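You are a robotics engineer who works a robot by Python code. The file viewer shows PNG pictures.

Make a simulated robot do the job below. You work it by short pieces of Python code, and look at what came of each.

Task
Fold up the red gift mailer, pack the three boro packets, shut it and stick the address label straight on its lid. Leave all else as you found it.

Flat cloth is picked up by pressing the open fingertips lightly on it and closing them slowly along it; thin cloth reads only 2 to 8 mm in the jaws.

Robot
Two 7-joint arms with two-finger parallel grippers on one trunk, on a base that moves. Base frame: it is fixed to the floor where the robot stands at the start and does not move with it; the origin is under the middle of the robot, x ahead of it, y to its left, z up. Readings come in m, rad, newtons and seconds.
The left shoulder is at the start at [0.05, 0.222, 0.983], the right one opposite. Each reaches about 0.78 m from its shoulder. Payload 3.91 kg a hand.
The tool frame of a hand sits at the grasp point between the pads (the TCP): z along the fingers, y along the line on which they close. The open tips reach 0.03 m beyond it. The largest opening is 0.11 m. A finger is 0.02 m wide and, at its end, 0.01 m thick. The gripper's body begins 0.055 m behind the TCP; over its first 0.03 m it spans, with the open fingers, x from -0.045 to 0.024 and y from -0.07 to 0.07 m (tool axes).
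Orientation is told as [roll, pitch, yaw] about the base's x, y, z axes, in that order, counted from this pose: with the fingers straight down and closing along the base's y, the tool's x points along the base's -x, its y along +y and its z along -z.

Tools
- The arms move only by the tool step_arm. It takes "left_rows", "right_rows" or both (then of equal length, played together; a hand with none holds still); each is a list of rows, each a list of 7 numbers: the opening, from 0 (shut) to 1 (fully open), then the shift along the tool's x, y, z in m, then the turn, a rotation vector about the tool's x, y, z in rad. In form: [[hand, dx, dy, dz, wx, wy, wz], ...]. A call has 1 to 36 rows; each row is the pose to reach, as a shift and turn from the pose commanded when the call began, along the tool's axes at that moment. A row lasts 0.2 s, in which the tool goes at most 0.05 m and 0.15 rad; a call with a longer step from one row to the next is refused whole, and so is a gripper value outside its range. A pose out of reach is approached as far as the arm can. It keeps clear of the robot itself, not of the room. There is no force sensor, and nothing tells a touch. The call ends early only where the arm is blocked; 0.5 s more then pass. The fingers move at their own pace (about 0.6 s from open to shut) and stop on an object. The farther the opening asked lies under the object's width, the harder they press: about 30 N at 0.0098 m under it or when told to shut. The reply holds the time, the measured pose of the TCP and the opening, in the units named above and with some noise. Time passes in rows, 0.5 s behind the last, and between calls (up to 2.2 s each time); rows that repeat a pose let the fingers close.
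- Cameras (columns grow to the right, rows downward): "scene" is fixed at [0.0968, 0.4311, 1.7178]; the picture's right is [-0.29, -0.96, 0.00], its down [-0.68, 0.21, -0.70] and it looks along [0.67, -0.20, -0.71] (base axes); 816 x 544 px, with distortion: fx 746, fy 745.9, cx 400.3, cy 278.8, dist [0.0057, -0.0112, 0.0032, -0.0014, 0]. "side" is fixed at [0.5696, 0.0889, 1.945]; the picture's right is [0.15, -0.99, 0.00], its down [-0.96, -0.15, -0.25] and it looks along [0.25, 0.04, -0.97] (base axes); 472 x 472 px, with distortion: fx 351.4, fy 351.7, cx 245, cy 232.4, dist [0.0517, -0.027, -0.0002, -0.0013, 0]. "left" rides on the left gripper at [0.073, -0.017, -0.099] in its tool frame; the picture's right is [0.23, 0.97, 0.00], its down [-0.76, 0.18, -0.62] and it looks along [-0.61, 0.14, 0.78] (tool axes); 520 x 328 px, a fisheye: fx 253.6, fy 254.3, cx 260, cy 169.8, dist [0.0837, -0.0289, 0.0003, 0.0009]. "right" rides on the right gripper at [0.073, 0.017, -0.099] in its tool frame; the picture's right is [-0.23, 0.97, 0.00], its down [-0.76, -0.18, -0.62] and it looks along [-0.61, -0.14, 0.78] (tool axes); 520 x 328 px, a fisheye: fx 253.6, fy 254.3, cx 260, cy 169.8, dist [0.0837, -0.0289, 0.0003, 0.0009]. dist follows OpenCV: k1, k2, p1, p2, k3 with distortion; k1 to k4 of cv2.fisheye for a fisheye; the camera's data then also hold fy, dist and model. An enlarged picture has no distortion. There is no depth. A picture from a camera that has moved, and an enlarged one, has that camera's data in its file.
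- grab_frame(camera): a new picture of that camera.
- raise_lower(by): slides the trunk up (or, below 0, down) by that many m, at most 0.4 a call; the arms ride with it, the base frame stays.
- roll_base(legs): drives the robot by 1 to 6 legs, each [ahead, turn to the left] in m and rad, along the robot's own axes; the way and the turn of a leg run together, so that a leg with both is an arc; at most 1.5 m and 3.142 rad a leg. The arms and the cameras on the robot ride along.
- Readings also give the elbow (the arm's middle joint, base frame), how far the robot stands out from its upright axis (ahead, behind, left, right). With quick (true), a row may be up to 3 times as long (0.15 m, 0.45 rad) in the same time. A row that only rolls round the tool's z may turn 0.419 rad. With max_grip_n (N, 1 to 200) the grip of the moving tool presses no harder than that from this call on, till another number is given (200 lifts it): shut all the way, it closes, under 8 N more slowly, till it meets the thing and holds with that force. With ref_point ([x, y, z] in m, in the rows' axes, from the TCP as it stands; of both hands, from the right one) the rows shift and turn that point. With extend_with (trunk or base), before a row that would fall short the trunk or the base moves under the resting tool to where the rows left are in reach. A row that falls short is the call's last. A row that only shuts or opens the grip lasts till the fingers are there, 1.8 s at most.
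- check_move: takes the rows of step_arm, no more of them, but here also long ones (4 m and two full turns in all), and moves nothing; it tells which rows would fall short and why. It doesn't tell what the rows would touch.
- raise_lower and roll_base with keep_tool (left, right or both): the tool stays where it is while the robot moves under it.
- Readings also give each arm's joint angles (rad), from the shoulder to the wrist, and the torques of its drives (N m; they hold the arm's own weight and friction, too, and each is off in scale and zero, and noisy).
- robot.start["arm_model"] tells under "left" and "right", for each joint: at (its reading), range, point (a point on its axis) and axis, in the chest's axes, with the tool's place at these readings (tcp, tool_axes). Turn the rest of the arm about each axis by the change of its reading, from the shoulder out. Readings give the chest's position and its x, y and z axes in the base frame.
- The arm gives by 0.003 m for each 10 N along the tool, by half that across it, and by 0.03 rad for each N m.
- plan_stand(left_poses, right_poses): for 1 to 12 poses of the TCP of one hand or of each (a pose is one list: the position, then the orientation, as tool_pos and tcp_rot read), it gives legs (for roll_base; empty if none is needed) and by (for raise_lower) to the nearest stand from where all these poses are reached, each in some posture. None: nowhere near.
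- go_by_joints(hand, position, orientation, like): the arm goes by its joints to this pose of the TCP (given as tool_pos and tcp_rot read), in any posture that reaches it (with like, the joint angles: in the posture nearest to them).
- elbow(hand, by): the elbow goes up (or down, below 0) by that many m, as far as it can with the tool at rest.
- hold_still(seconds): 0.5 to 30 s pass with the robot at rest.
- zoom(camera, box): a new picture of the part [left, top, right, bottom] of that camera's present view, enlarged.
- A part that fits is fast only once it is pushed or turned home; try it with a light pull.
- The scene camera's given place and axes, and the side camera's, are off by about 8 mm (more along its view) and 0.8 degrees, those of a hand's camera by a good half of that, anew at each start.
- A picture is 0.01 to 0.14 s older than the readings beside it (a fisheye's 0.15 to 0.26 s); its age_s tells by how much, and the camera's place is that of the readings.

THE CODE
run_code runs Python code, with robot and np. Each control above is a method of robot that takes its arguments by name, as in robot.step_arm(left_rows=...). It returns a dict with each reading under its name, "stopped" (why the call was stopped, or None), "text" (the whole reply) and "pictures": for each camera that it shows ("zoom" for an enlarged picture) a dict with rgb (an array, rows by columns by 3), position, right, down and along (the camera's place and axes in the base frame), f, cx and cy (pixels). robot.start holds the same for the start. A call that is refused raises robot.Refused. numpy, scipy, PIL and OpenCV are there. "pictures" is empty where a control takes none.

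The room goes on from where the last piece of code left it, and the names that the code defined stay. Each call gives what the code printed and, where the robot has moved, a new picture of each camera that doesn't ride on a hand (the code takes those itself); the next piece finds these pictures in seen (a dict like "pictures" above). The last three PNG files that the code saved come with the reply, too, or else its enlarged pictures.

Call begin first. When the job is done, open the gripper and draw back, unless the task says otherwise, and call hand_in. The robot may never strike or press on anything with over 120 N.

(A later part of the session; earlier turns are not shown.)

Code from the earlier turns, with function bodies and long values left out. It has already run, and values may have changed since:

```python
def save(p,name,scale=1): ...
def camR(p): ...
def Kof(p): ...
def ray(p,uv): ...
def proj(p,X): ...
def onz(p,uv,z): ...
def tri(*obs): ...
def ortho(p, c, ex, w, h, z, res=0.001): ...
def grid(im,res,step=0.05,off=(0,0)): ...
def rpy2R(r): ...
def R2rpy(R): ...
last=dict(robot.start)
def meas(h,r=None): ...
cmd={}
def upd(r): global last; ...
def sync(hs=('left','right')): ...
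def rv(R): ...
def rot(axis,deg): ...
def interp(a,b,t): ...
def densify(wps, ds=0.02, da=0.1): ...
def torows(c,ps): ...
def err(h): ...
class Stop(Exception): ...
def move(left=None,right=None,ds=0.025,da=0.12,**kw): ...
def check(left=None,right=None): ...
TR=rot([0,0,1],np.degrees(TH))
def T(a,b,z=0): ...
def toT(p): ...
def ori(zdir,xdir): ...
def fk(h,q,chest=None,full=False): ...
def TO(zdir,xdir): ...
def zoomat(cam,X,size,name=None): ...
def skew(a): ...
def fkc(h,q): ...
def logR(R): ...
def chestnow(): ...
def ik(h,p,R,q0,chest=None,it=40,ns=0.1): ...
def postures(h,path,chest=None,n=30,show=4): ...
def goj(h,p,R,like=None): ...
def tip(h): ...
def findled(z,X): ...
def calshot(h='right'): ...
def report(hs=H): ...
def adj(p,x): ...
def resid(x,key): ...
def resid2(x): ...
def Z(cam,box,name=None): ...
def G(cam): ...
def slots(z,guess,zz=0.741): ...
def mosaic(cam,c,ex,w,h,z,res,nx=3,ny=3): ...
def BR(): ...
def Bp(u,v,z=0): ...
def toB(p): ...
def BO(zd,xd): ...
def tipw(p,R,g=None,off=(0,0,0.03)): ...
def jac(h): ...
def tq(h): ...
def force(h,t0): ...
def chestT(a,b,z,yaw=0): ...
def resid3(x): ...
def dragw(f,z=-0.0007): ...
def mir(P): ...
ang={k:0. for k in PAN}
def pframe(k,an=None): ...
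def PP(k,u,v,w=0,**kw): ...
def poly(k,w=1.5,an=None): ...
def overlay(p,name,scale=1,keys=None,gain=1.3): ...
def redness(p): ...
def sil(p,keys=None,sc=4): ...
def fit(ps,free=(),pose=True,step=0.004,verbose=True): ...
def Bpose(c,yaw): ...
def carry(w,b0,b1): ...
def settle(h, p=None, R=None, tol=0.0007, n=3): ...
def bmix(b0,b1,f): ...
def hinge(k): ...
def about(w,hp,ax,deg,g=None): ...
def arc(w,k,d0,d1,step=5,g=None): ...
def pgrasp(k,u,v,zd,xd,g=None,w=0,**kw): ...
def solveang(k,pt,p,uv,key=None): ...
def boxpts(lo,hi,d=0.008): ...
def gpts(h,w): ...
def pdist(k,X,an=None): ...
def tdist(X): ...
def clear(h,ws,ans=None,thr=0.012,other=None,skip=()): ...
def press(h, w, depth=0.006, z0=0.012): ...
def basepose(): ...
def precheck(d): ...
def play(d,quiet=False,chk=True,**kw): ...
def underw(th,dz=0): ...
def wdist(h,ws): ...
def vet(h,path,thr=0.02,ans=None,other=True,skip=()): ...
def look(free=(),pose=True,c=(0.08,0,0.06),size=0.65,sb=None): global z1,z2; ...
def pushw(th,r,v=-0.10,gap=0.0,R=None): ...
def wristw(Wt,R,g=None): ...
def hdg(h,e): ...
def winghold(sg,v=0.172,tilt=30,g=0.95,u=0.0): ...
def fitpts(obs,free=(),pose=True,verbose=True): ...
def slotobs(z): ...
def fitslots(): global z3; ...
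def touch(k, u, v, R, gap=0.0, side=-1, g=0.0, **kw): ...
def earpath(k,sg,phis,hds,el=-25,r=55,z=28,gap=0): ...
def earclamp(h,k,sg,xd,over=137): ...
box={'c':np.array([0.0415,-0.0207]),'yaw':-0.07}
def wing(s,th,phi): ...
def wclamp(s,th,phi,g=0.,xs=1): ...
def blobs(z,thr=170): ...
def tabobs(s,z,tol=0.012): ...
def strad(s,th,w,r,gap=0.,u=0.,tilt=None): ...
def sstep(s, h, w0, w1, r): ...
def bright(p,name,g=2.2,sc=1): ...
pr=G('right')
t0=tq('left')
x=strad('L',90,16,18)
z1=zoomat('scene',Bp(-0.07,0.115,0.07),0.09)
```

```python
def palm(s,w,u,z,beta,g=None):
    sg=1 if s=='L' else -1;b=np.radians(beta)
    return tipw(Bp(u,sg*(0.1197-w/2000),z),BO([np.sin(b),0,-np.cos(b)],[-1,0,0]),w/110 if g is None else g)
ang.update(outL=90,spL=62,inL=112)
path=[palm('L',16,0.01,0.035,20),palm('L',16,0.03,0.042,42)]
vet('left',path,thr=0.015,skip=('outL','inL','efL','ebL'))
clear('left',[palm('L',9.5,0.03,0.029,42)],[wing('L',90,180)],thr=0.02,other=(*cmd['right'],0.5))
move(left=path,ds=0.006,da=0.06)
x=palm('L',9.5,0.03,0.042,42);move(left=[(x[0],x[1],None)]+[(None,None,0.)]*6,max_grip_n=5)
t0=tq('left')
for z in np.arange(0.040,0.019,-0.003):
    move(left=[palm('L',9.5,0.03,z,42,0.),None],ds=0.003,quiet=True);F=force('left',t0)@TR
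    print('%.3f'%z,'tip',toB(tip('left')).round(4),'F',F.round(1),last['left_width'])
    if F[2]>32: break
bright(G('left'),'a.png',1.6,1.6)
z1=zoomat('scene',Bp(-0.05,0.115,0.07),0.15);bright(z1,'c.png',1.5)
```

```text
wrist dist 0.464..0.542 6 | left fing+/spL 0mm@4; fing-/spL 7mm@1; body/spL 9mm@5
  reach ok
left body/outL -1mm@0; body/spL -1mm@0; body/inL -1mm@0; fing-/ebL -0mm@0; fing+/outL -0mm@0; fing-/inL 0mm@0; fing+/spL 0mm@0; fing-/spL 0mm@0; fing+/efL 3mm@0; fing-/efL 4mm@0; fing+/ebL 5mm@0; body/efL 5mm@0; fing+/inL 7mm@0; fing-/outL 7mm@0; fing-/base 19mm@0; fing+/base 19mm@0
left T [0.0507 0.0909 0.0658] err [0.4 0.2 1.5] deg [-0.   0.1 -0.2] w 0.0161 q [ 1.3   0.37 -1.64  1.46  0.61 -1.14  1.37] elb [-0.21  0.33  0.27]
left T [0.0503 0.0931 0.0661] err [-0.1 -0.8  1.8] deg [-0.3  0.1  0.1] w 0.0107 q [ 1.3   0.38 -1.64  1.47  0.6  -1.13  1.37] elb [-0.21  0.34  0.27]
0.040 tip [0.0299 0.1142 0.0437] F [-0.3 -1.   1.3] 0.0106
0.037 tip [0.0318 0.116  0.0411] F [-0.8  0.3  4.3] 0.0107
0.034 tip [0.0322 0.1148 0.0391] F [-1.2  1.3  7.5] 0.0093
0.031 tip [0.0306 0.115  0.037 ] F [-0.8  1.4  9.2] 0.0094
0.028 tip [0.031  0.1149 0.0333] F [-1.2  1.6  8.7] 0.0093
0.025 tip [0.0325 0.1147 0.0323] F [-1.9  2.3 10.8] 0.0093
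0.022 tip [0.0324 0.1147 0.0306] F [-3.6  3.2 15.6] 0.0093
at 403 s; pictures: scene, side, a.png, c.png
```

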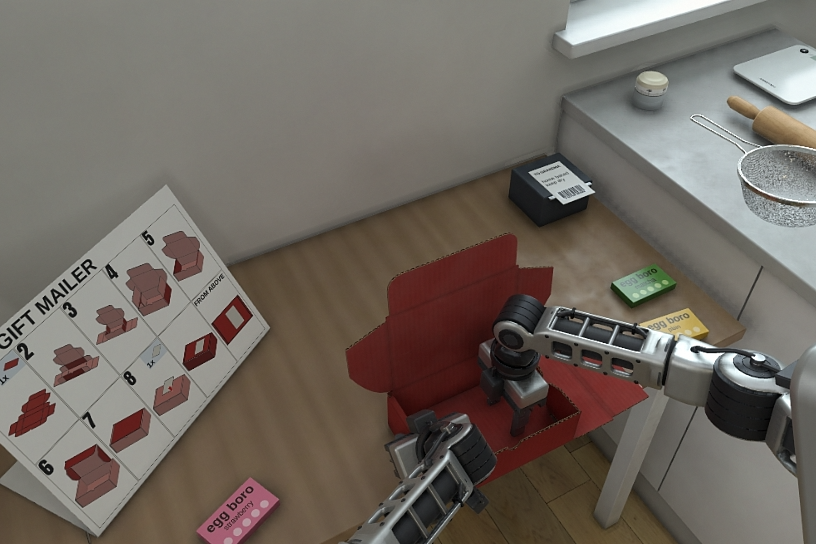

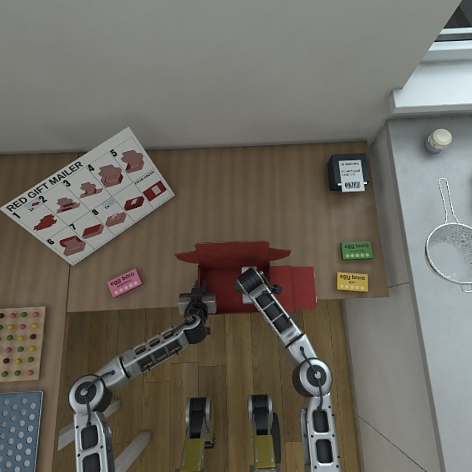

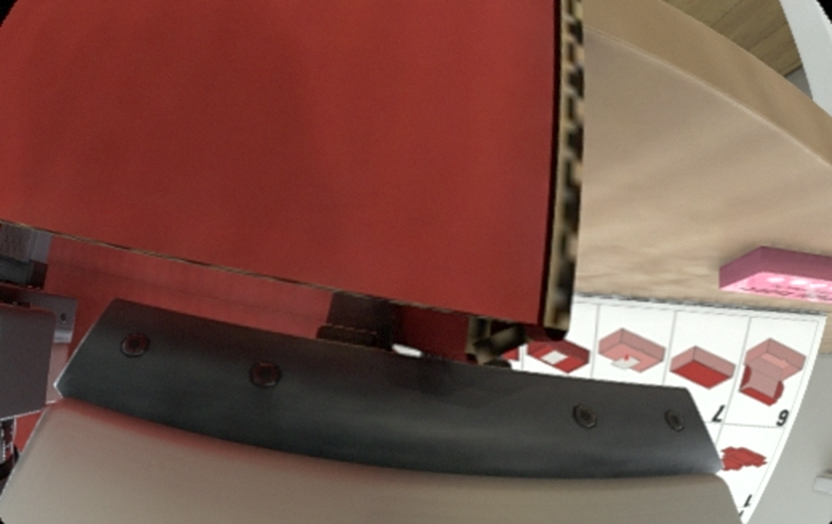

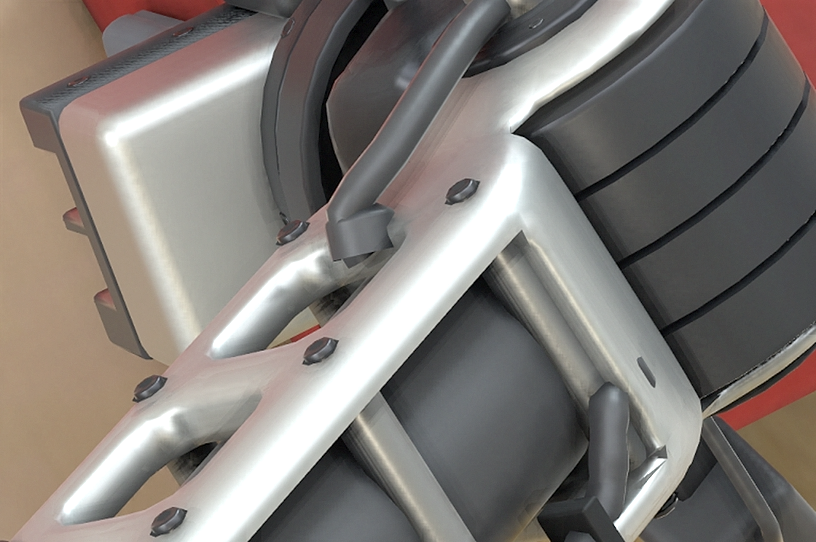

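```python
ims=[Z('left',[270,170,380,250])['rgb']]
for z in np.arange(0.019,0.003,-0.003):
    move(left=[palm('L',9.5,0.03,z,42,0.),None],ds=0.003,quiet=True);F=force('left',t0)@TR
    print('%.3f'%z,'tip',toB(tip('left')).round(4),'F',F.round(1),last['left_width'])
    if F[2]>34: break
ims.append(Z('left',[270,170,380,250])['rgb'])
bright({'rgb':np.hstack(ims)[::-1,::-1]},'a.png',1.6)
```

```text
0.019 tip [0.0316 0.1144 0.029 ] F [-5.   4.2 20.8] 0.0093
0.016 tip [0.0325 0.1159 0.0283] F [-3.6  5.1 23.3] 0.0096
0.013 tip [0.0311 0.1153 0.0279] F [-5.6  4.5 28.2] 0.0101
0.010 tip [0.0308 0.1147 0.0264] F [-6.1  5.4 32.7] 0.0102
0.007 tip [0.0306 0.1146 0.0259] F [-5.9  5.9 35. ] 0.0102
at 407 s; pictures: scene, side, a.png
```

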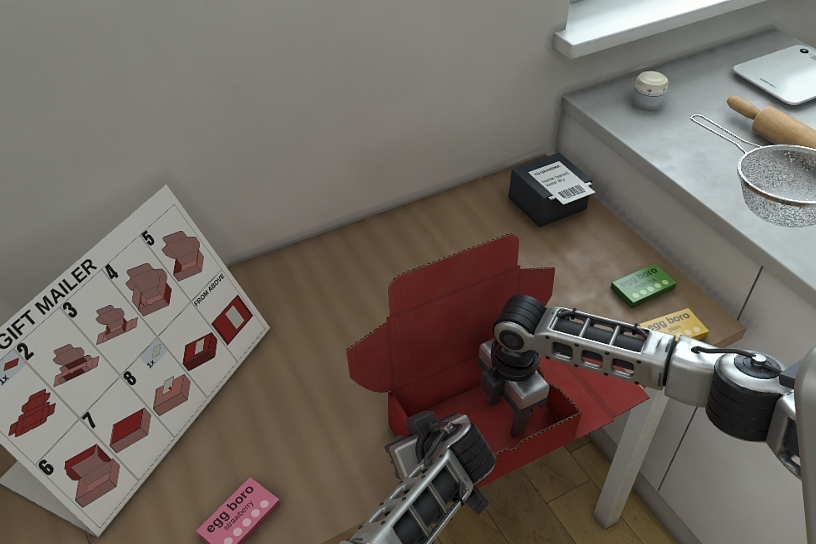

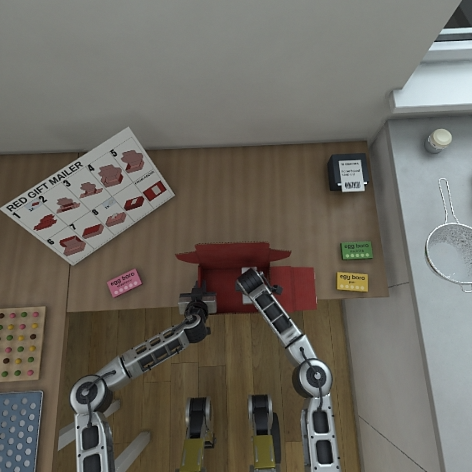

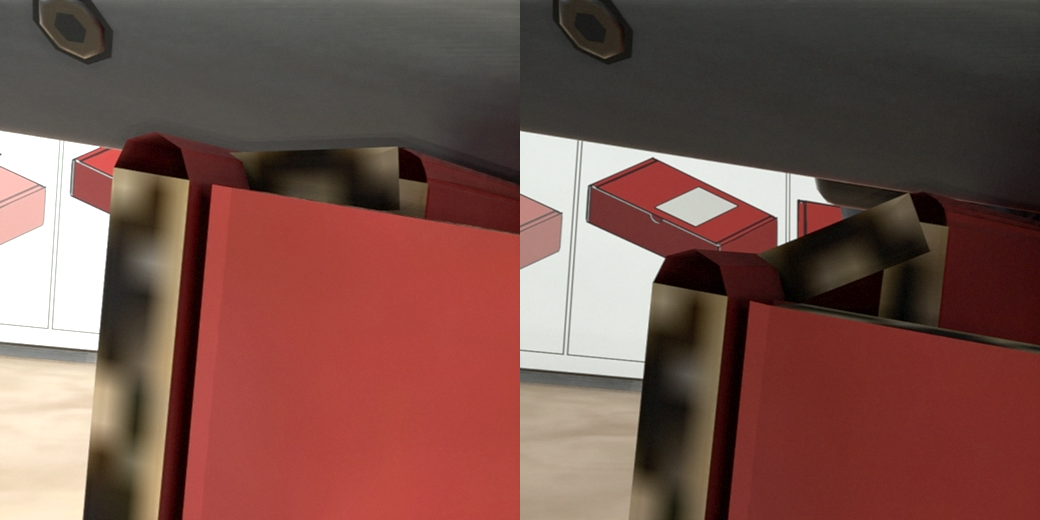

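```python
move(left=[palm('L',9.5,0.03,0.016,42,0.)],ds=0.003,quiet=True)
move(left=[(None,None,g_) for g_ in (0.1,0.13,0.16,0.2,0.22,0.22)],max_grip_n=200,quiet=True)
move(left=[palm('L',9.5,0.03,0.036,42,0.22),None],ds=0.003)
bright({'rgb':Z('left',[260,150,380,250])['rgb'][::-1,::-1]},'a.png',1.6)
move(left=[palm('L',9.5,0.01,0.04,20,0.25),palm('L',9.5,0.0,0.04,0,0.25)],ds=0.008,da=0.08)
bright(G('left'),'b.png',1.6,1.6);bright(Z('left',[215,10,335,130]),'c.png')
```

```text
left T [0.0506 0.0942 0.0605] err [0.3 0.3 2.2] deg [0.2 0.3 0.1] w 0.0246 q [ 1.28  0.37 -1.64  1.45  0.59 -1.13  1.36] elb [-0.22  0.34  0.26]
left T [0.0409 0.0945 0.0712] err [0.5 0.6 1.2] deg [-0.2  0.3  0.1] w 0.0275 q [ 1.37  0.09 -1.45  0.76  1.37 -1.49  0.67] elb [-0.2   0.25  0.29]
at 414 s; pictures: scene, side, a.png, b.png, c.png
```

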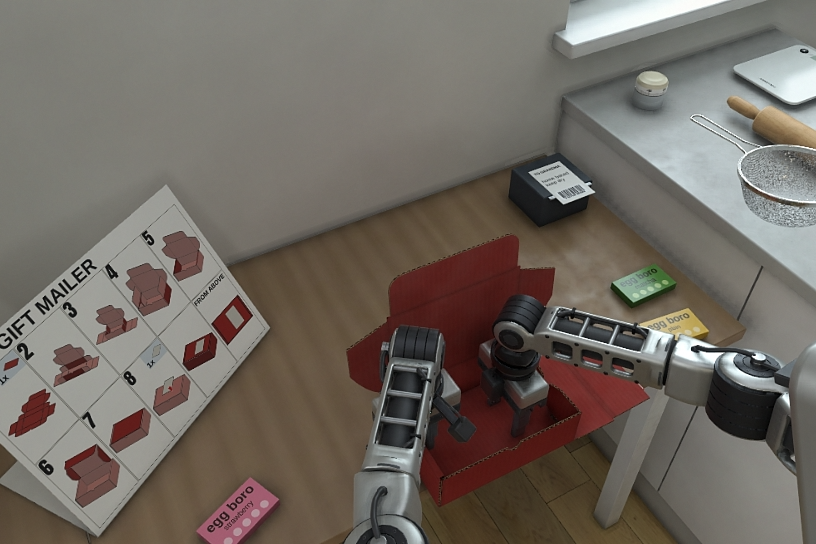

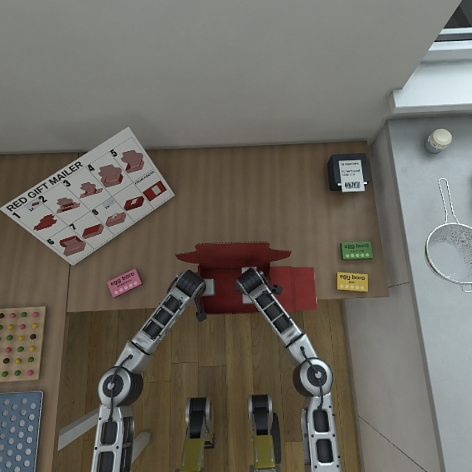

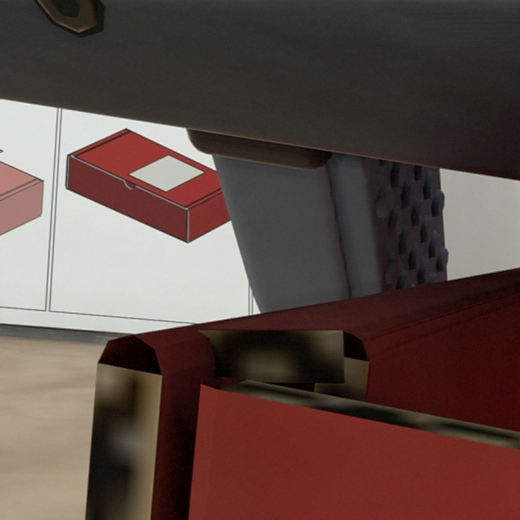

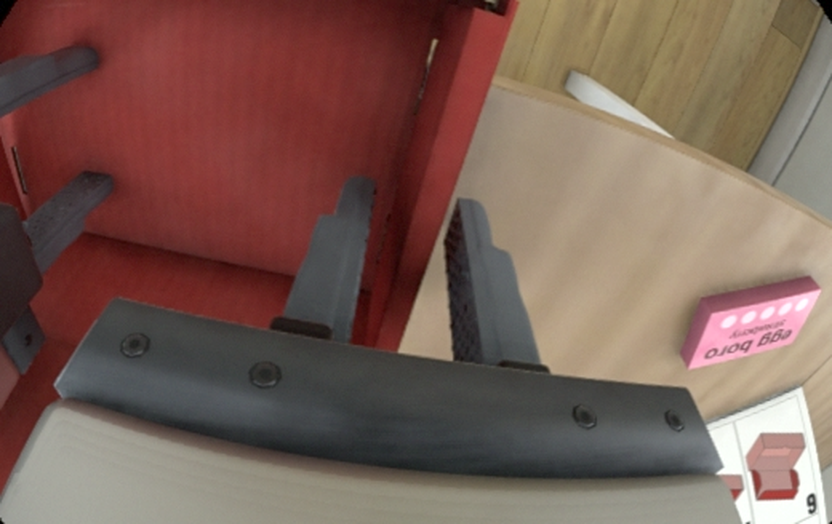

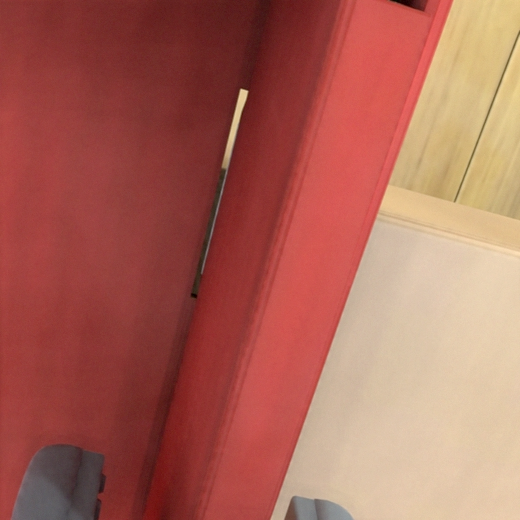

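```python
ang.update(outL=89.3,spL=84,inL=96,back=86.5)
x=palm('L',9.8,-0.05,0.03,0,0.25);move(left=[x],ds=0.01,quiet=True);print(settle('left',x[0]))
move(left=[(None,None,0.)]*4,max_grip_n=25)
move(right=[(cmd['right'][0]+[0,0,0.012],None)],ds=0.004,quiet=True)
move(right=[(cmd['right'][0]+[0,0,0.11],None),(T(-0.11,-0.25,0.2),None,0.25)],quiet=True)
zr=zoomat('side',Bp(0,-0.17,0.0),0.27)
overlay(zr,'a.png',2)
g0=wclamp('R',0,0,0.25);pre=(g0[0]-0.04*g0[1][:,2],g0[1],0.25);top=(pre[0]+[0,0,0.08],g0[1],0.25)
vet('right',[top,pre,g0])
```

```text
[-0.3812 -0.4047 -0.5   ]
left T [-0.0089  0.0927  0.0604] err [ 0.4 -0.6  1.9] deg [ 0.3 -0.1 -0.2] w 0.0088 q [ 1.33  0.25 -1.49  1.15  1.35 -1.5   0.9 ] elb [-0.2   0.3   0.28]
wrist dist 0.275..0.441 17 | right fing+/table 10mm@16; fing+/inR 12mm@16; fing-/inR 12mm@16; fing-/table 18mm@16
  reach ok
at 424 s; pictures: scene, side, a.png
```

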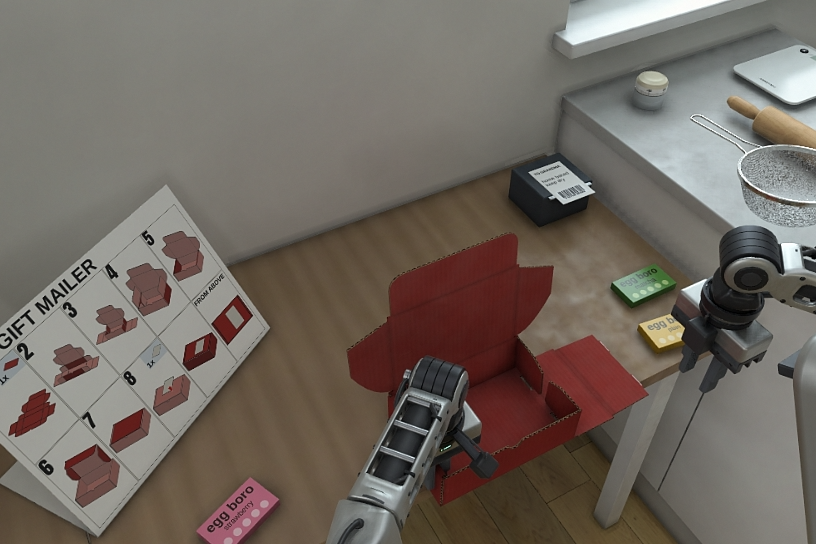

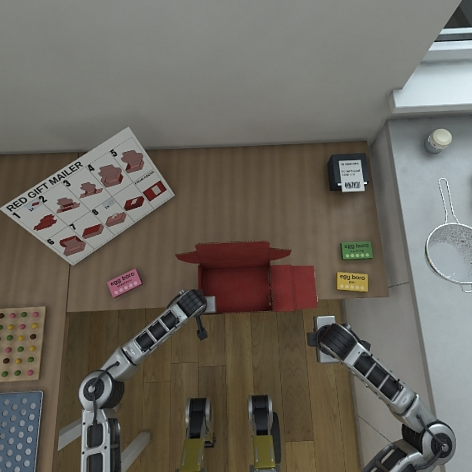

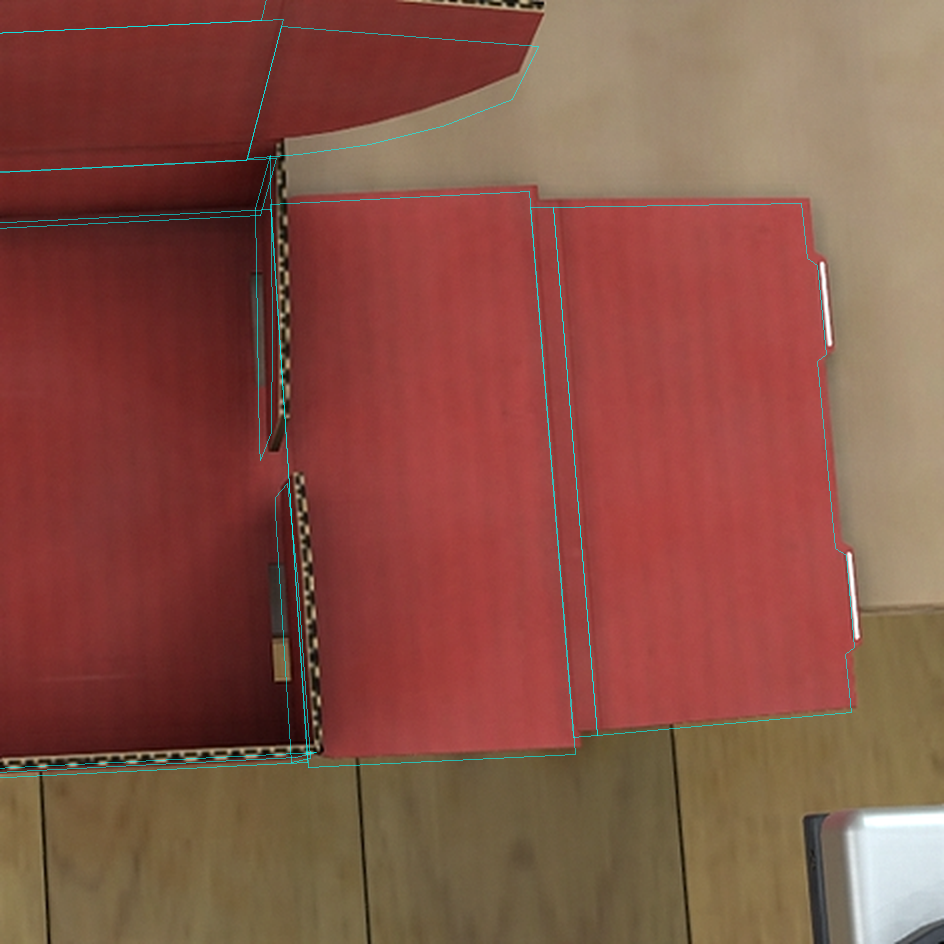

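```python
obs=tabobs('R',zr)+[('inR',(70.7,-268.7,1.4),zr,(809/2,198/2)),('inR',(-70.7,-268.7,1.4),zr,(856/2,708/2)),('outR',(78,-191.8,1.4),zr,(537/2,185/2)),('base',(-56,-109.8,1.4),zr,(275/2,681/2)),('front',(-149.3,-115.2,0),zr,(318/2,748/2))]
fitpts(obs);ang.update(back=84.5,lid=-0.5)
g0=wclamp('R',0,0,0.25);pre=(g0[0]-0.04*g0[1][:,2],g0[1],0.25);top=(pre[0]+[0,0,0.08],g0[1],0.25)
move(right=[top]);move(right=[pre]);sync(['right'])
move(right=[g0],ds=0.012,quiet=True);print(settle('right',g0[0]));sync(['right'])
move(right=[(None,None,0.)]*4,max_grip_n=20)
move(right=[wclamp('R',0,p_) for p_ in range(0,91,6)],da=0.11);report(['left'])
move(right=[wclamp('R',0,p_) for p_ in list(range(96,163,6))+[165]*2],da=0.11);ang.update(wing('R',0,165));report(['left'])
bright(G('right'),'a.png',1.4,1.6)
overlay(zoomat('side',Bp(0,-0.15,0.0),0.27),'c.png',2)
```

```text
box [ 0.0438 -0.0229] -0.01 {} res mm [-0.4  0.2 -0.2  0.9 -0.2  0.  -0.2 -0.3 -0.3 -0.2  0.4 -0.7  0.8  0.1]
right T [-0.0778 -0.2665  0.0813] err [ 0.4 -0.7 -0.2] deg [-0.1 -0.2 -0.1] w 0.0278 q [ 0.59  1.16 -1.46  1.97 -1.06 -1.09  0.61] elb [-0.41 -0.46  0.24]
right T [-0.0781 -0.2649  0.0007] err [ 0.1  0.9 -0.8] deg [-0.1 -0.1 -0. ] w 0.0278 q [ 0.5   0.99 -1.48  1.68 -1.22 -1.12  0.78] elb [-0.4  -0.44  0.2 ]
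[0.4818 0.3504 0.6   ]
right T [-0.0379 -0.2656  0.0019] err [-0.2 -0.1 -0.2] deg [-0.1 -0.1 -0.1] w 0.0021 q [ 0.58  0.93 -1.49  1.57 -1.18 -1.04  0.8 ] elb [-0.38 -0.42  0.19]
right T [-0.0399 -0.2204  0.0485] err [-1.7 -1.  -2.3] deg [-0.  -0.1 -0.1] w 0.0021 q [ 0.78  0.93 -1.66  1.79 -0.98 -1.16 -0.96] elb [-0.36 -0.42  0.21]
left T [-0.0079  0.0941  0.0612] err [1.4 0.7 2.7] deg [-0.   0.1 -0.1] w 0.0088 q [ 1.32  0.25 -1.49  1.14  1.34 -1.49  0.89] elb [-0.2   0.3   0.28]
right T [-0.0394 -0.1746  0.0198] err [-1.2 -2.1  0.2] deg [-0.2 -0.1 -0. ] w 0.0021 q [ 0.89  0.74 -1.88  1.67 -0.9  -1.32 -2.22] elb [-0.31 -0.38  0.2 ]
left T [-0.0086  0.0941  0.0606] err [0.8 0.7 2.1] deg [ 0.1 -0.1 -0.2] w 0.0088 q [ 1.32  0.25 -1.49  1.14  1.34 -1.49  0.89] elb [-0.2   0.3   0.28]
at 440 s; pictures: scene, side, a.png, c.png
```

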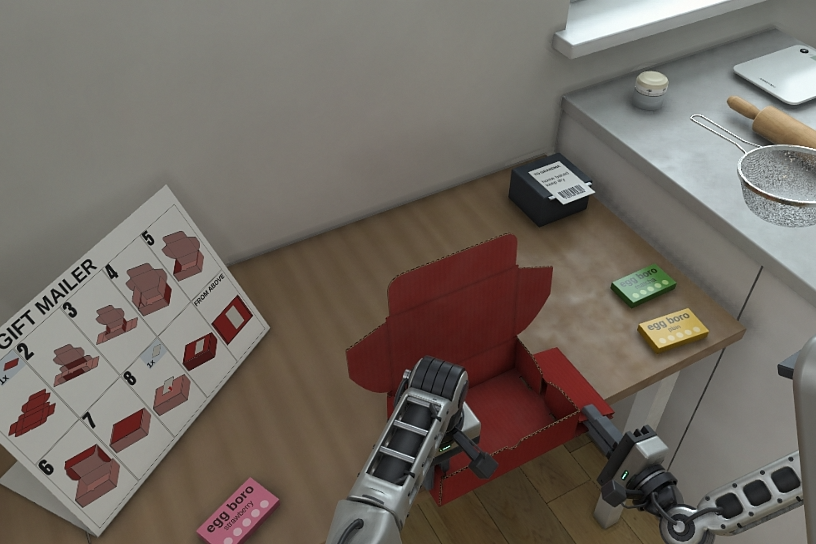

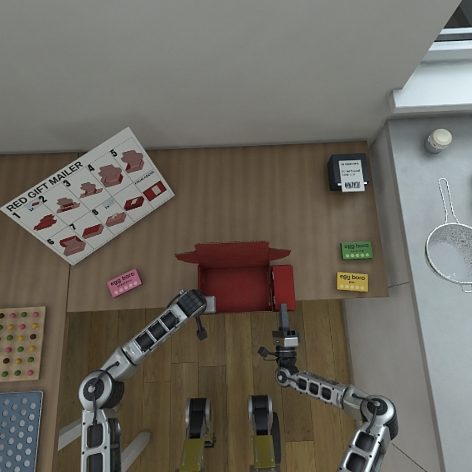

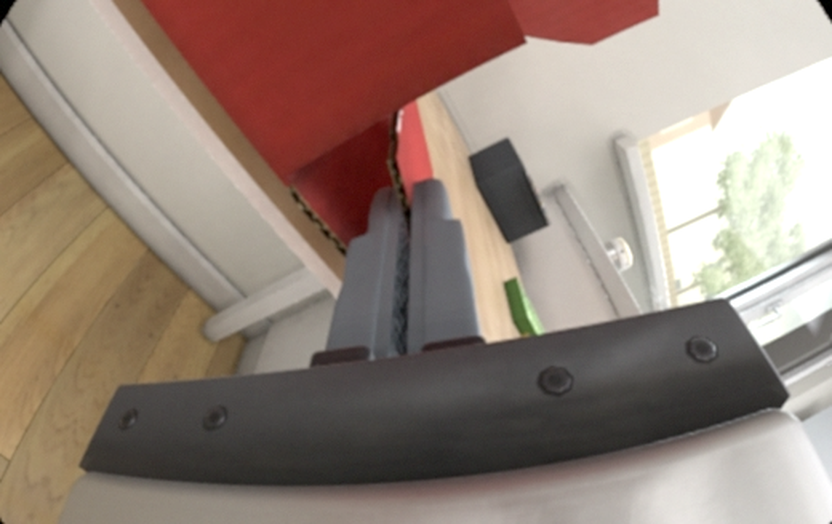

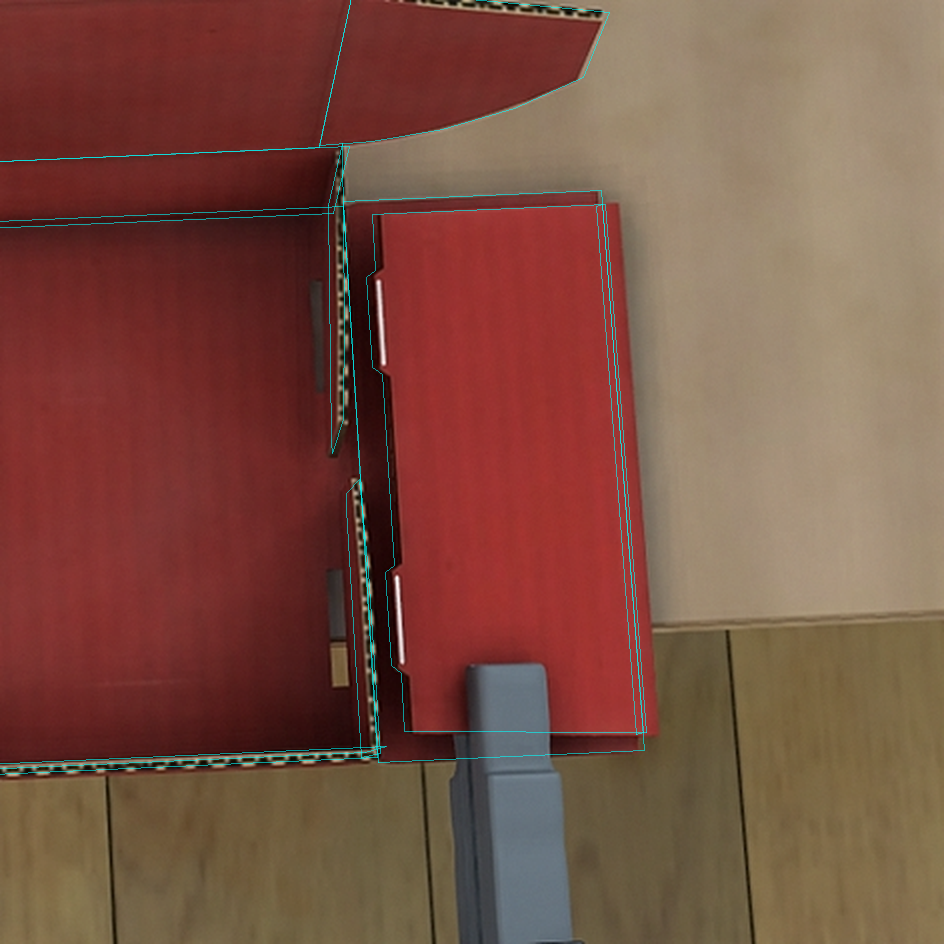

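```python
w=wclamp('R',0,165);t0=tq('right')
for dv in (0.003,0.006):
    move(right=[(w[0]+BR()@[0,dv,0.0],w[1],0.),None],ds=0.002,quiet=True);print((force('right',t0)@TR).round(1));report()
overlay(zoomat('side',Bp(0,-0.15,0.0),0.27),'c.png',2)
bright(zoomat('scene',Bp(-0.06,-0.17,0.01),0.15),'a.png',1.4)
```

```text
[ 1.2 -1.7 -0.1]
left T [-0.0075  0.0949  0.061 ] err [1.9 1.5 2.5] deg [ 0.4  0.1 -0.1] w 0.0088 q [ 1.32  0.25 -1.49  1.14  1.34 -1.49  0.89] elb [-0.2   0.3   0.28]
right T [-0.04   -0.1725  0.0196] err [-1.8 -3.1  0. ] deg [-0.2 -0.1 -0. ] w 0.0021 q [ 0.89  0.74 -1.88  1.67 -0.9  -1.32 -2.23] elb [-0.31 -0.38  0.2 ]
[ 1.8 -4.2 -0.1]
left T [-0.0092  0.0962  0.0602] err [0.2 2.8 1.7] deg [ 0.4  0.1 -0.1] w 0.0088 q [ 1.32  0.26 -1.49  1.14  1.34 -1.49  0.89] elb [-0.2   0.3   0.28]
right T [-0.0393 -0.1711  0.0186] err [-1.1 -4.6 -1. ] deg [-0.4 -0.2 -0.2] w 0.0021 q [ 0.89  0.73 -1.88  1.67 -0.9  -1.33 -2.23] elb [-0.31 -0.38  0.2 ]
at 442 s; pictures: scene, side, c.png, a.png
```

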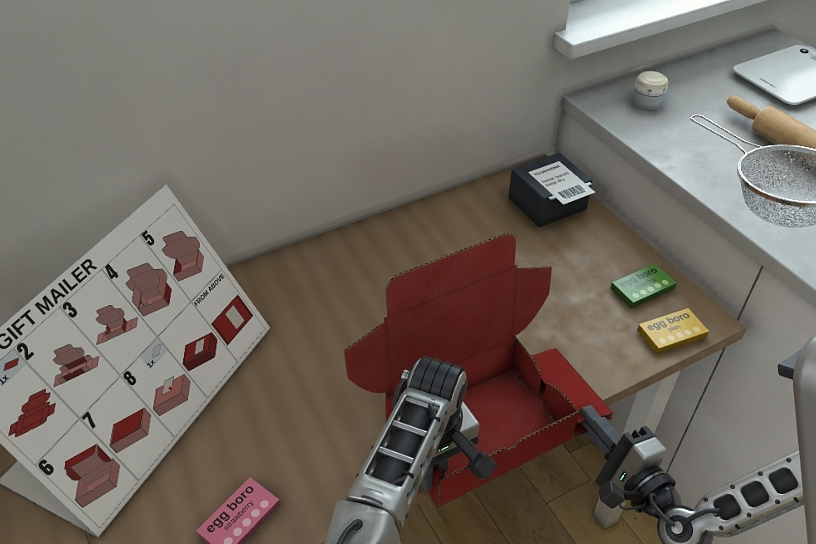

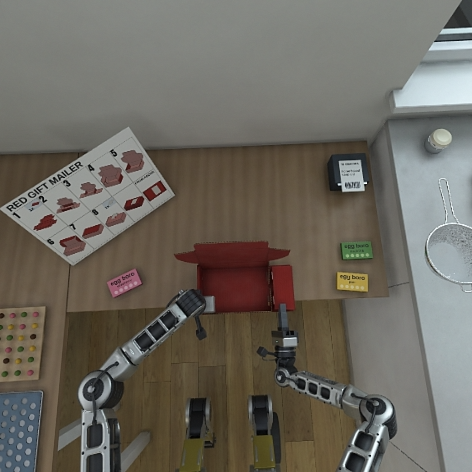

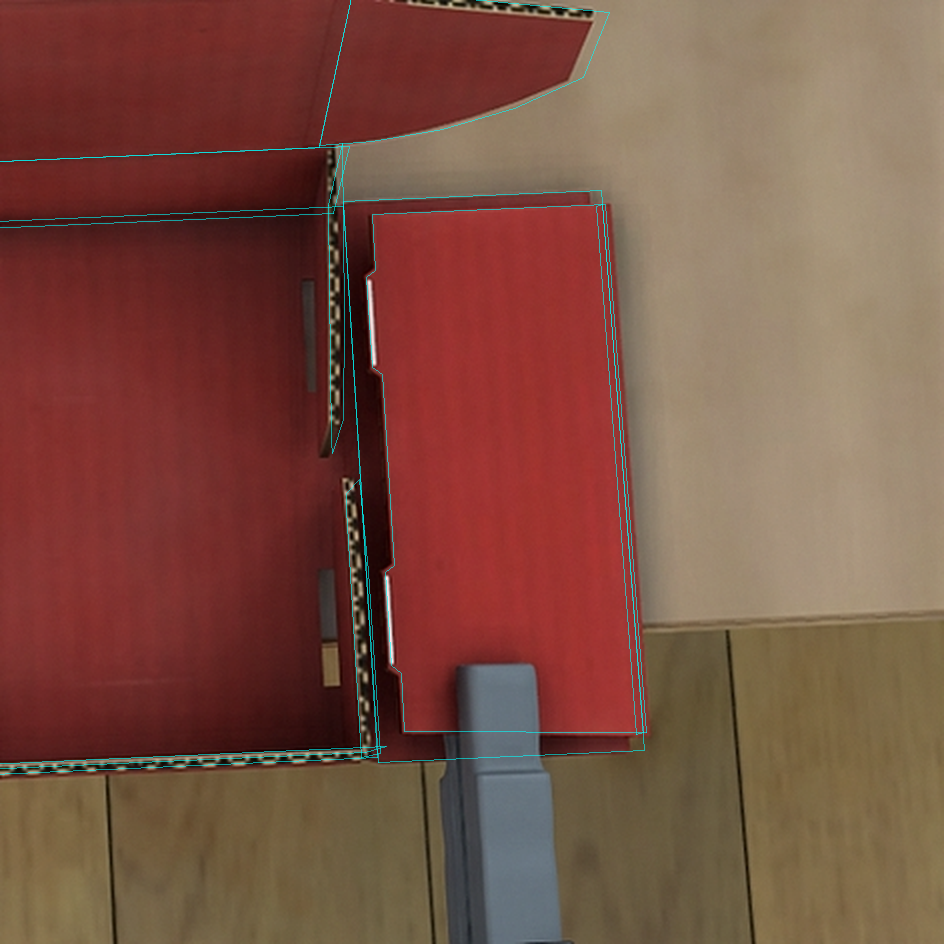

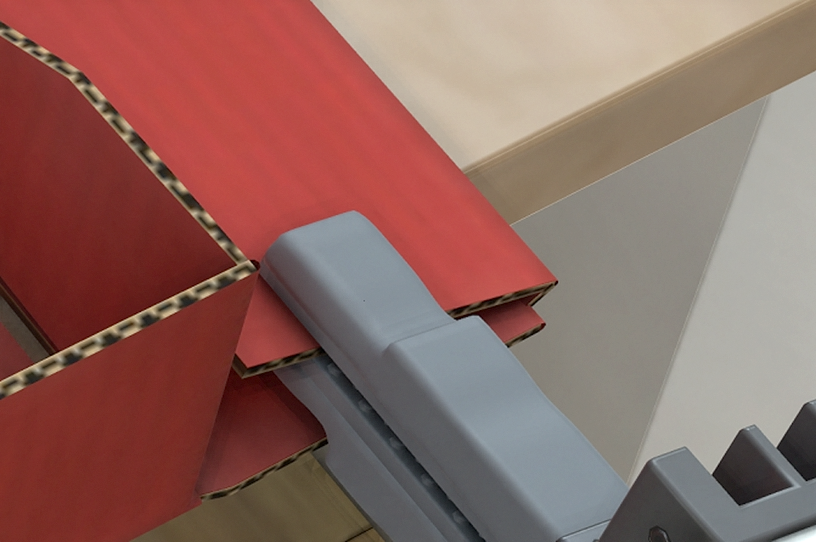

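```python
move(right=[w]+[wclamp('R',0,p_) for p_ in range(159,89,-7)],da=0.125,quiet=True)
seq=[(t,90-t*8/70) for t in range(0,71,5)]
move(right=[wclamp('R',*s_) for s_ in seq]+[None]*2,da=0.1);report(['left'])
move(right=[wclamp('R',t,82+(70-t)*0.5) for t in range(65,39,-5)],da=0.1,quiet=True)
move(right=[(None,None,g_) for g_ in (0.06,0.1,0.2,0.25,0.25)]+[(cmd['right'][0]-0.045*cmd['right'][1][:,2],None)]);ang.update(outR=40,spR=20,inR=80)
zz=zoomat('side',Bp(0,-0.1,0.04),0.3);overlay(zz,'c.png',2);overlay(zoomat('scene',Bp(0,-0.13,0.05),0.35),'b.png')
```

```text
right T [-0.0384 -0.1255  0.0986] err [-0.3 -0.9  0.9] deg [-0.   0.2  0. ] w 0.0021 q [ 0.98  0.73 -1.79  1.92 -0.74 -1.39 -2.26] elb [-0.3  -0.38  0.22]
left T [-0.0085  0.0929  0.061 ] err [ 0.9 -0.5  2.5] deg [ 0.1  0.  -0. ] w 0.0088 q [ 1.32  0.25 -1.49  1.14  1.34 -1.48  0.89] elb [-0.2   0.3   0.28]
right T [-0.0855 -0.1651  0.0861] err [-2.3 -0.1  0.3] deg [-0.1 -0.  -0.1] w 0.027 q [ 0.87  0.89 -1.8   2.03 -0.89 -1.4  -1.96] elb [-0.34 -0.41  0.22]
at 452 s; pictures: scene, side, c.png, b.png
```

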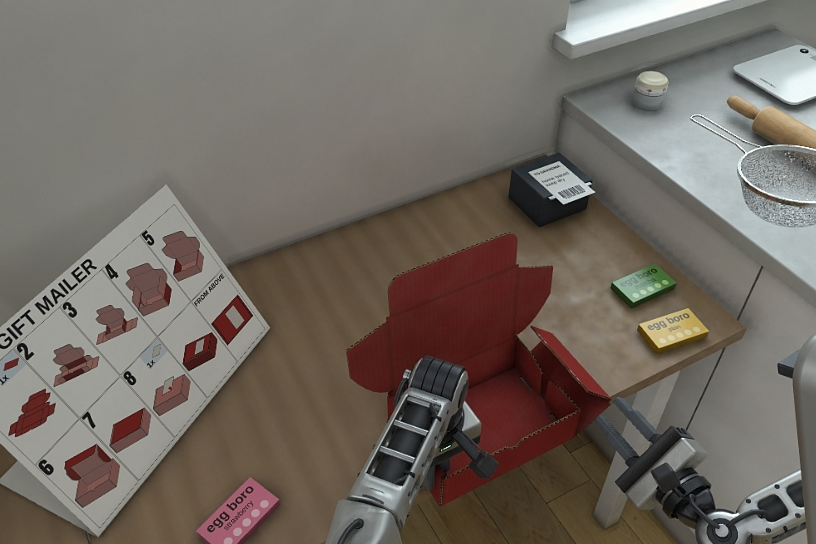

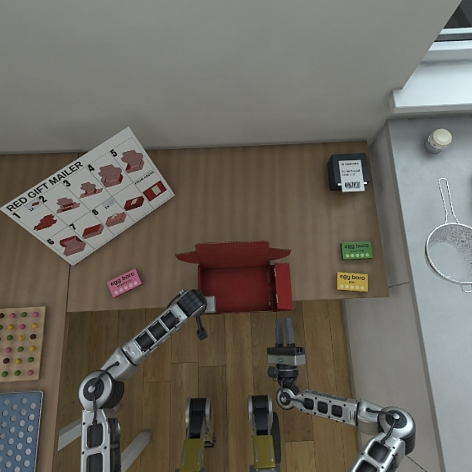

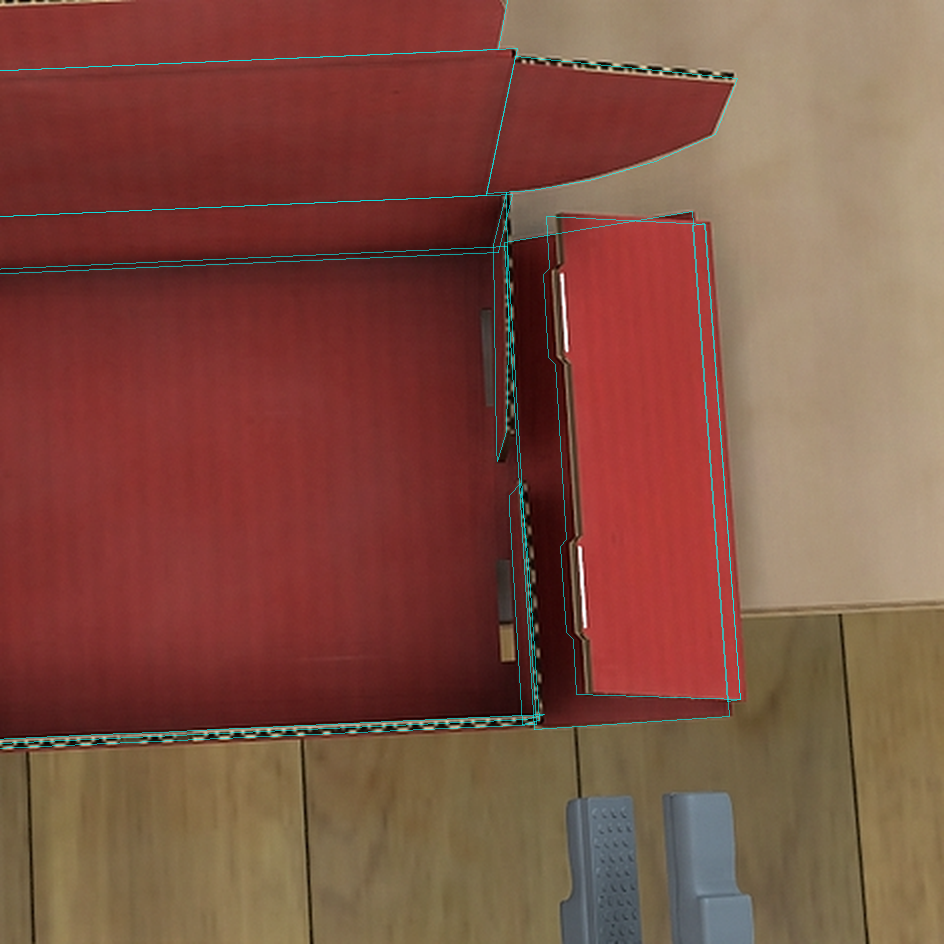

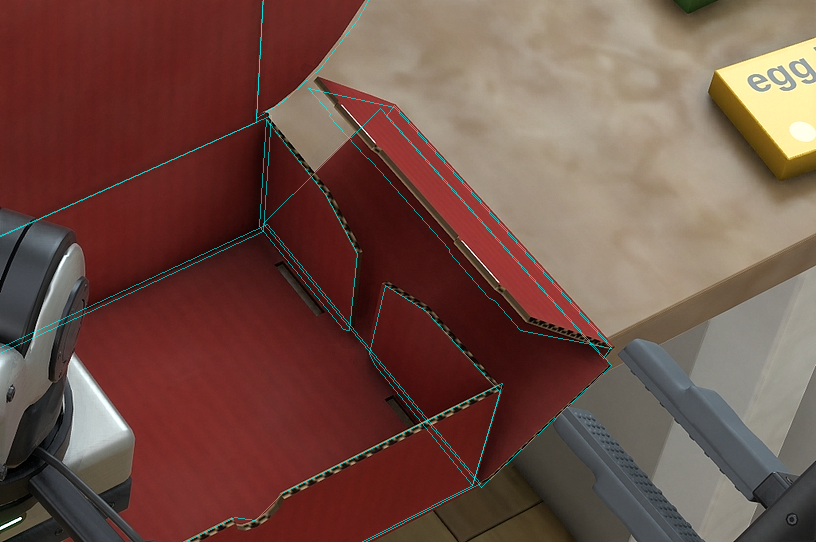

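```python
box['c']=box['c']+np.array([0,-0.0005]);ang.update(outR=40,spR=15,inR=82);th0=40
s0=strad('R',th0,50,105,gap=0.008);up0=(s0[0]+[0,0,0.07],s0[1],s0[2])
v1=(Bp(-0.12,-0.2,0.17),BO(hdg(30,-30),[0,0,-1]),50/110)
v0b=(cmd['right'][0]+TR@[-0.01,-0.05,0.07],BO([1,0,0],[0,-1,0]),50/110)
if vet('right',[v0b,v1,up0,s0]):
    move(right=[v0b,v1,up0,s0]);sync(['right']);move(right=[s0],quiet=True)
    s1=strad('R',th0,36,78,gap=0.005);s2=strad('R',th0,36,68,gap=0.003)
    move(right=[s1,s2],ds=0.006,quiet=True);print(settle('right',s2[0]))
    move(right=[strad('R',t,36,68) for t in np.linspace(th0,84,12)],ds=0.008,da=0.07);report(['left'])
    bright(G('right'),'a.png',1.4,1.6)
    ang.update(outR=84,spR=25,inR=92);overlay(zoomat('scene',Bp(0,-0.1,0.05),0.35),'b.png')
```

```text
wrist dist 0.262..0.579 39 | right fing-/front 19mm@0; fing-/efR 19mm@0
  reach ok
right T [ 0.0407 -0.2354  0.1002] err [-3.  -0.3 -0. ] deg [ 0.  -0.3  0. ] w 0.0501 q [ 1.22  0.56 -1.15  0.52  2.09 -1.54 -0.17] elb [-0.24 -0.34  0.27]
[ 1.356  -1.3299 -0.4114]
right T [ 0.0474 -0.1365  0.1007] err [ 3.6 -1.1  0. ] deg [0.1 0.3 0.1] w 0.0365 q [ 1.49  0.38 -1.64  0.94  1.66 -1.4   0.54] elb [-0.21 -0.29  0.32]
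left T [-0.0084  0.0927  0.0612] err [ 1.  -0.6  2.7] deg [-0.   0.2  0.5] w 0.0087 q [ 1.32  0.25 -1.48  1.15  1.34 -1.5   0.9 ] elb [-0.2   0.3   0.27]
at 470 s; pictures: scene, side, a.png, b.png
```

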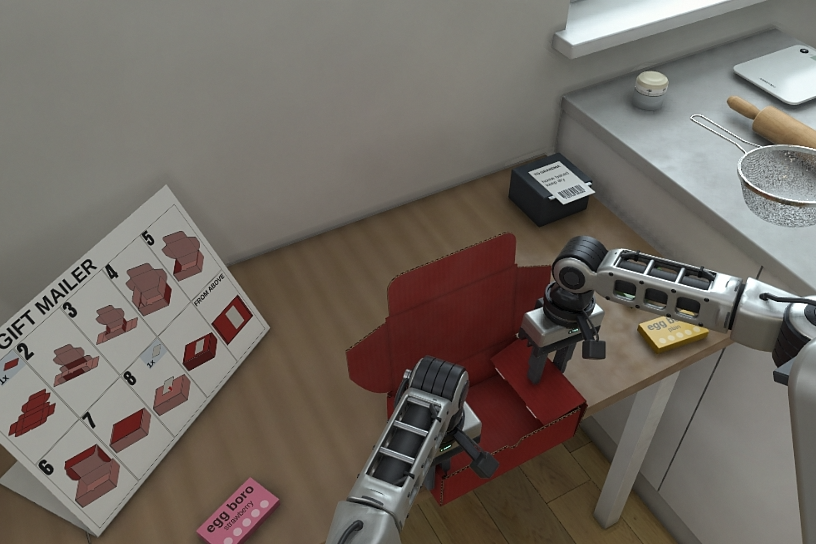

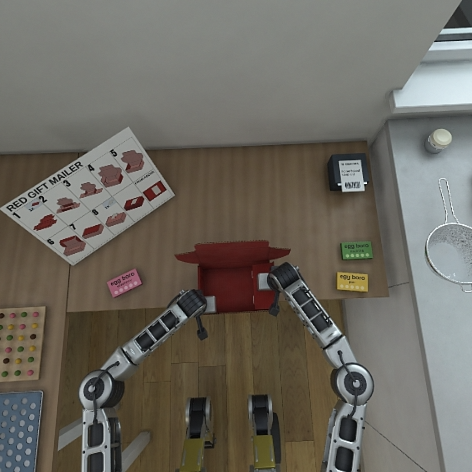

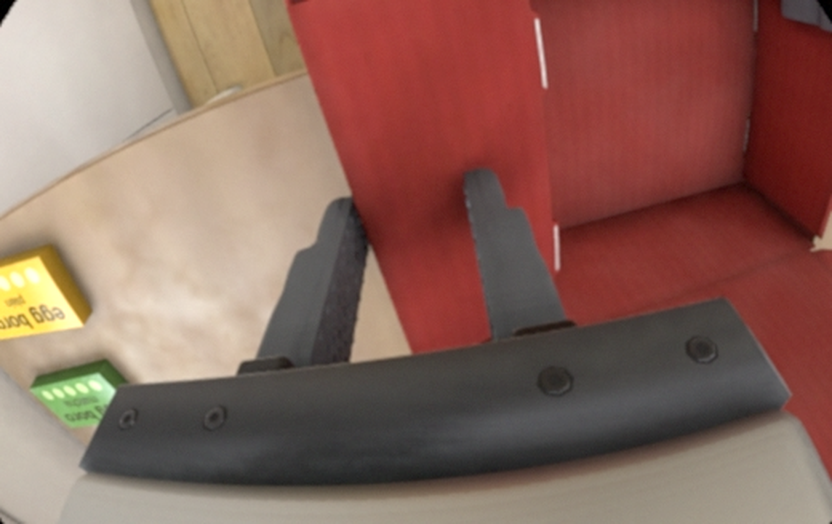

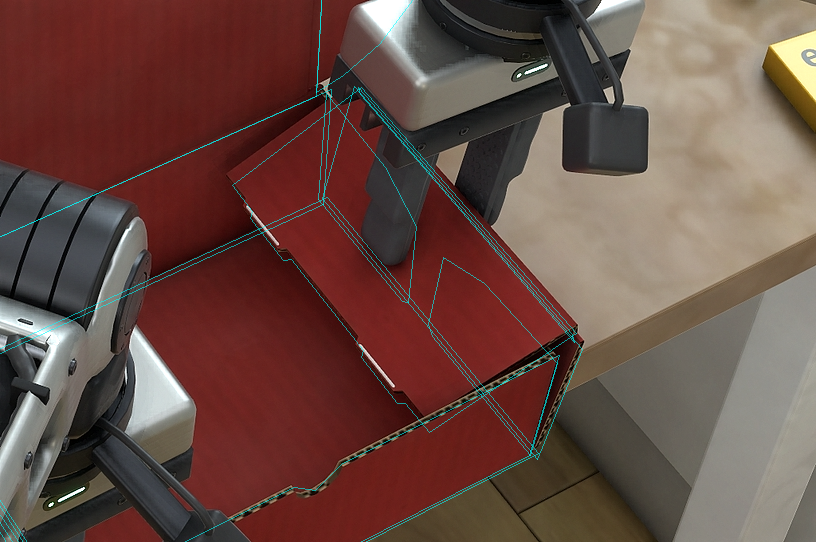

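```python
move(right=[strad('R',87,36,67,u=-0.001),strad('R',90,36,66,u=-0.001),strad('R',90,36,52,u=-0.001)],ds=0.004,da=0.05,quiet=True)
move(right=sstep('R','right',36,23,52)+[strad('R',90,23,38)],ds=0.004);report(['left'])
move(right=sstep('R','right',23,15,38)+[strad('R',90,15,22)],ds=0.004,max_grip_n=25)
x=strad('R',90,9.5,22)
move(right=[(x[0],x[1],None),(None,None,0.09),(None,None,0.0),None,None,None]);report(['left'])
bright(G('right'),'a.png',1.4,1.6)
bright(zoomat('scene',Bp(-0.03,-0.115,0.05),0.22),'b.png',1.5)
```

```text
right T [ 0.0452 -0.1314  0.07  ] err [1.4 0.2 0.5] deg [0.1 0.1 0.3] w 0.0234 q [ 1.46  0.32 -1.68  0.89  1.58 -1.4   0.57] elb [-0.2  -0.27  0.31]
left T [-0.0075  0.0918  0.0605] err [ 1.9 -1.5  2. ] deg [-0.2  0.1  0.1] w 0.0087 q [ 1.32  0.25 -1.48  1.15  1.35 -1.5   0.9 ] elb [-0.2   0.3   0.27]
right T [ 0.0464 -0.1343  0.0571] err [2.6 1.3 3.6] deg [0.5 0.  0.3] w 0.0163 q [ 1.43  0.32 -1.67  0.87  1.57 -1.37  0.55] elb [-0.2  -0.27  0.3 ]
right T [ 0.0448 -0.1375  0.0535] err [1.  0.8 0. ] deg [-0.1  0.1  0.1] w 0.0085 q [ 1.43  0.32 -1.68  0.88  1.56 -1.37  0.56] elb [-0.2  -0.27  0.3 ]
left T [-0.0087  0.0915  0.061 ] err [ 0.7 -1.9  2.5] deg [-0.2  0.1 -0.3] w 0.0087 q [ 1.32  0.25 -1.48  1.15  1.35 -1.5   0.89] elb [-0.2   0.3   0.28]
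at 479 s; pictures: scene, side, a.png, b.png
```

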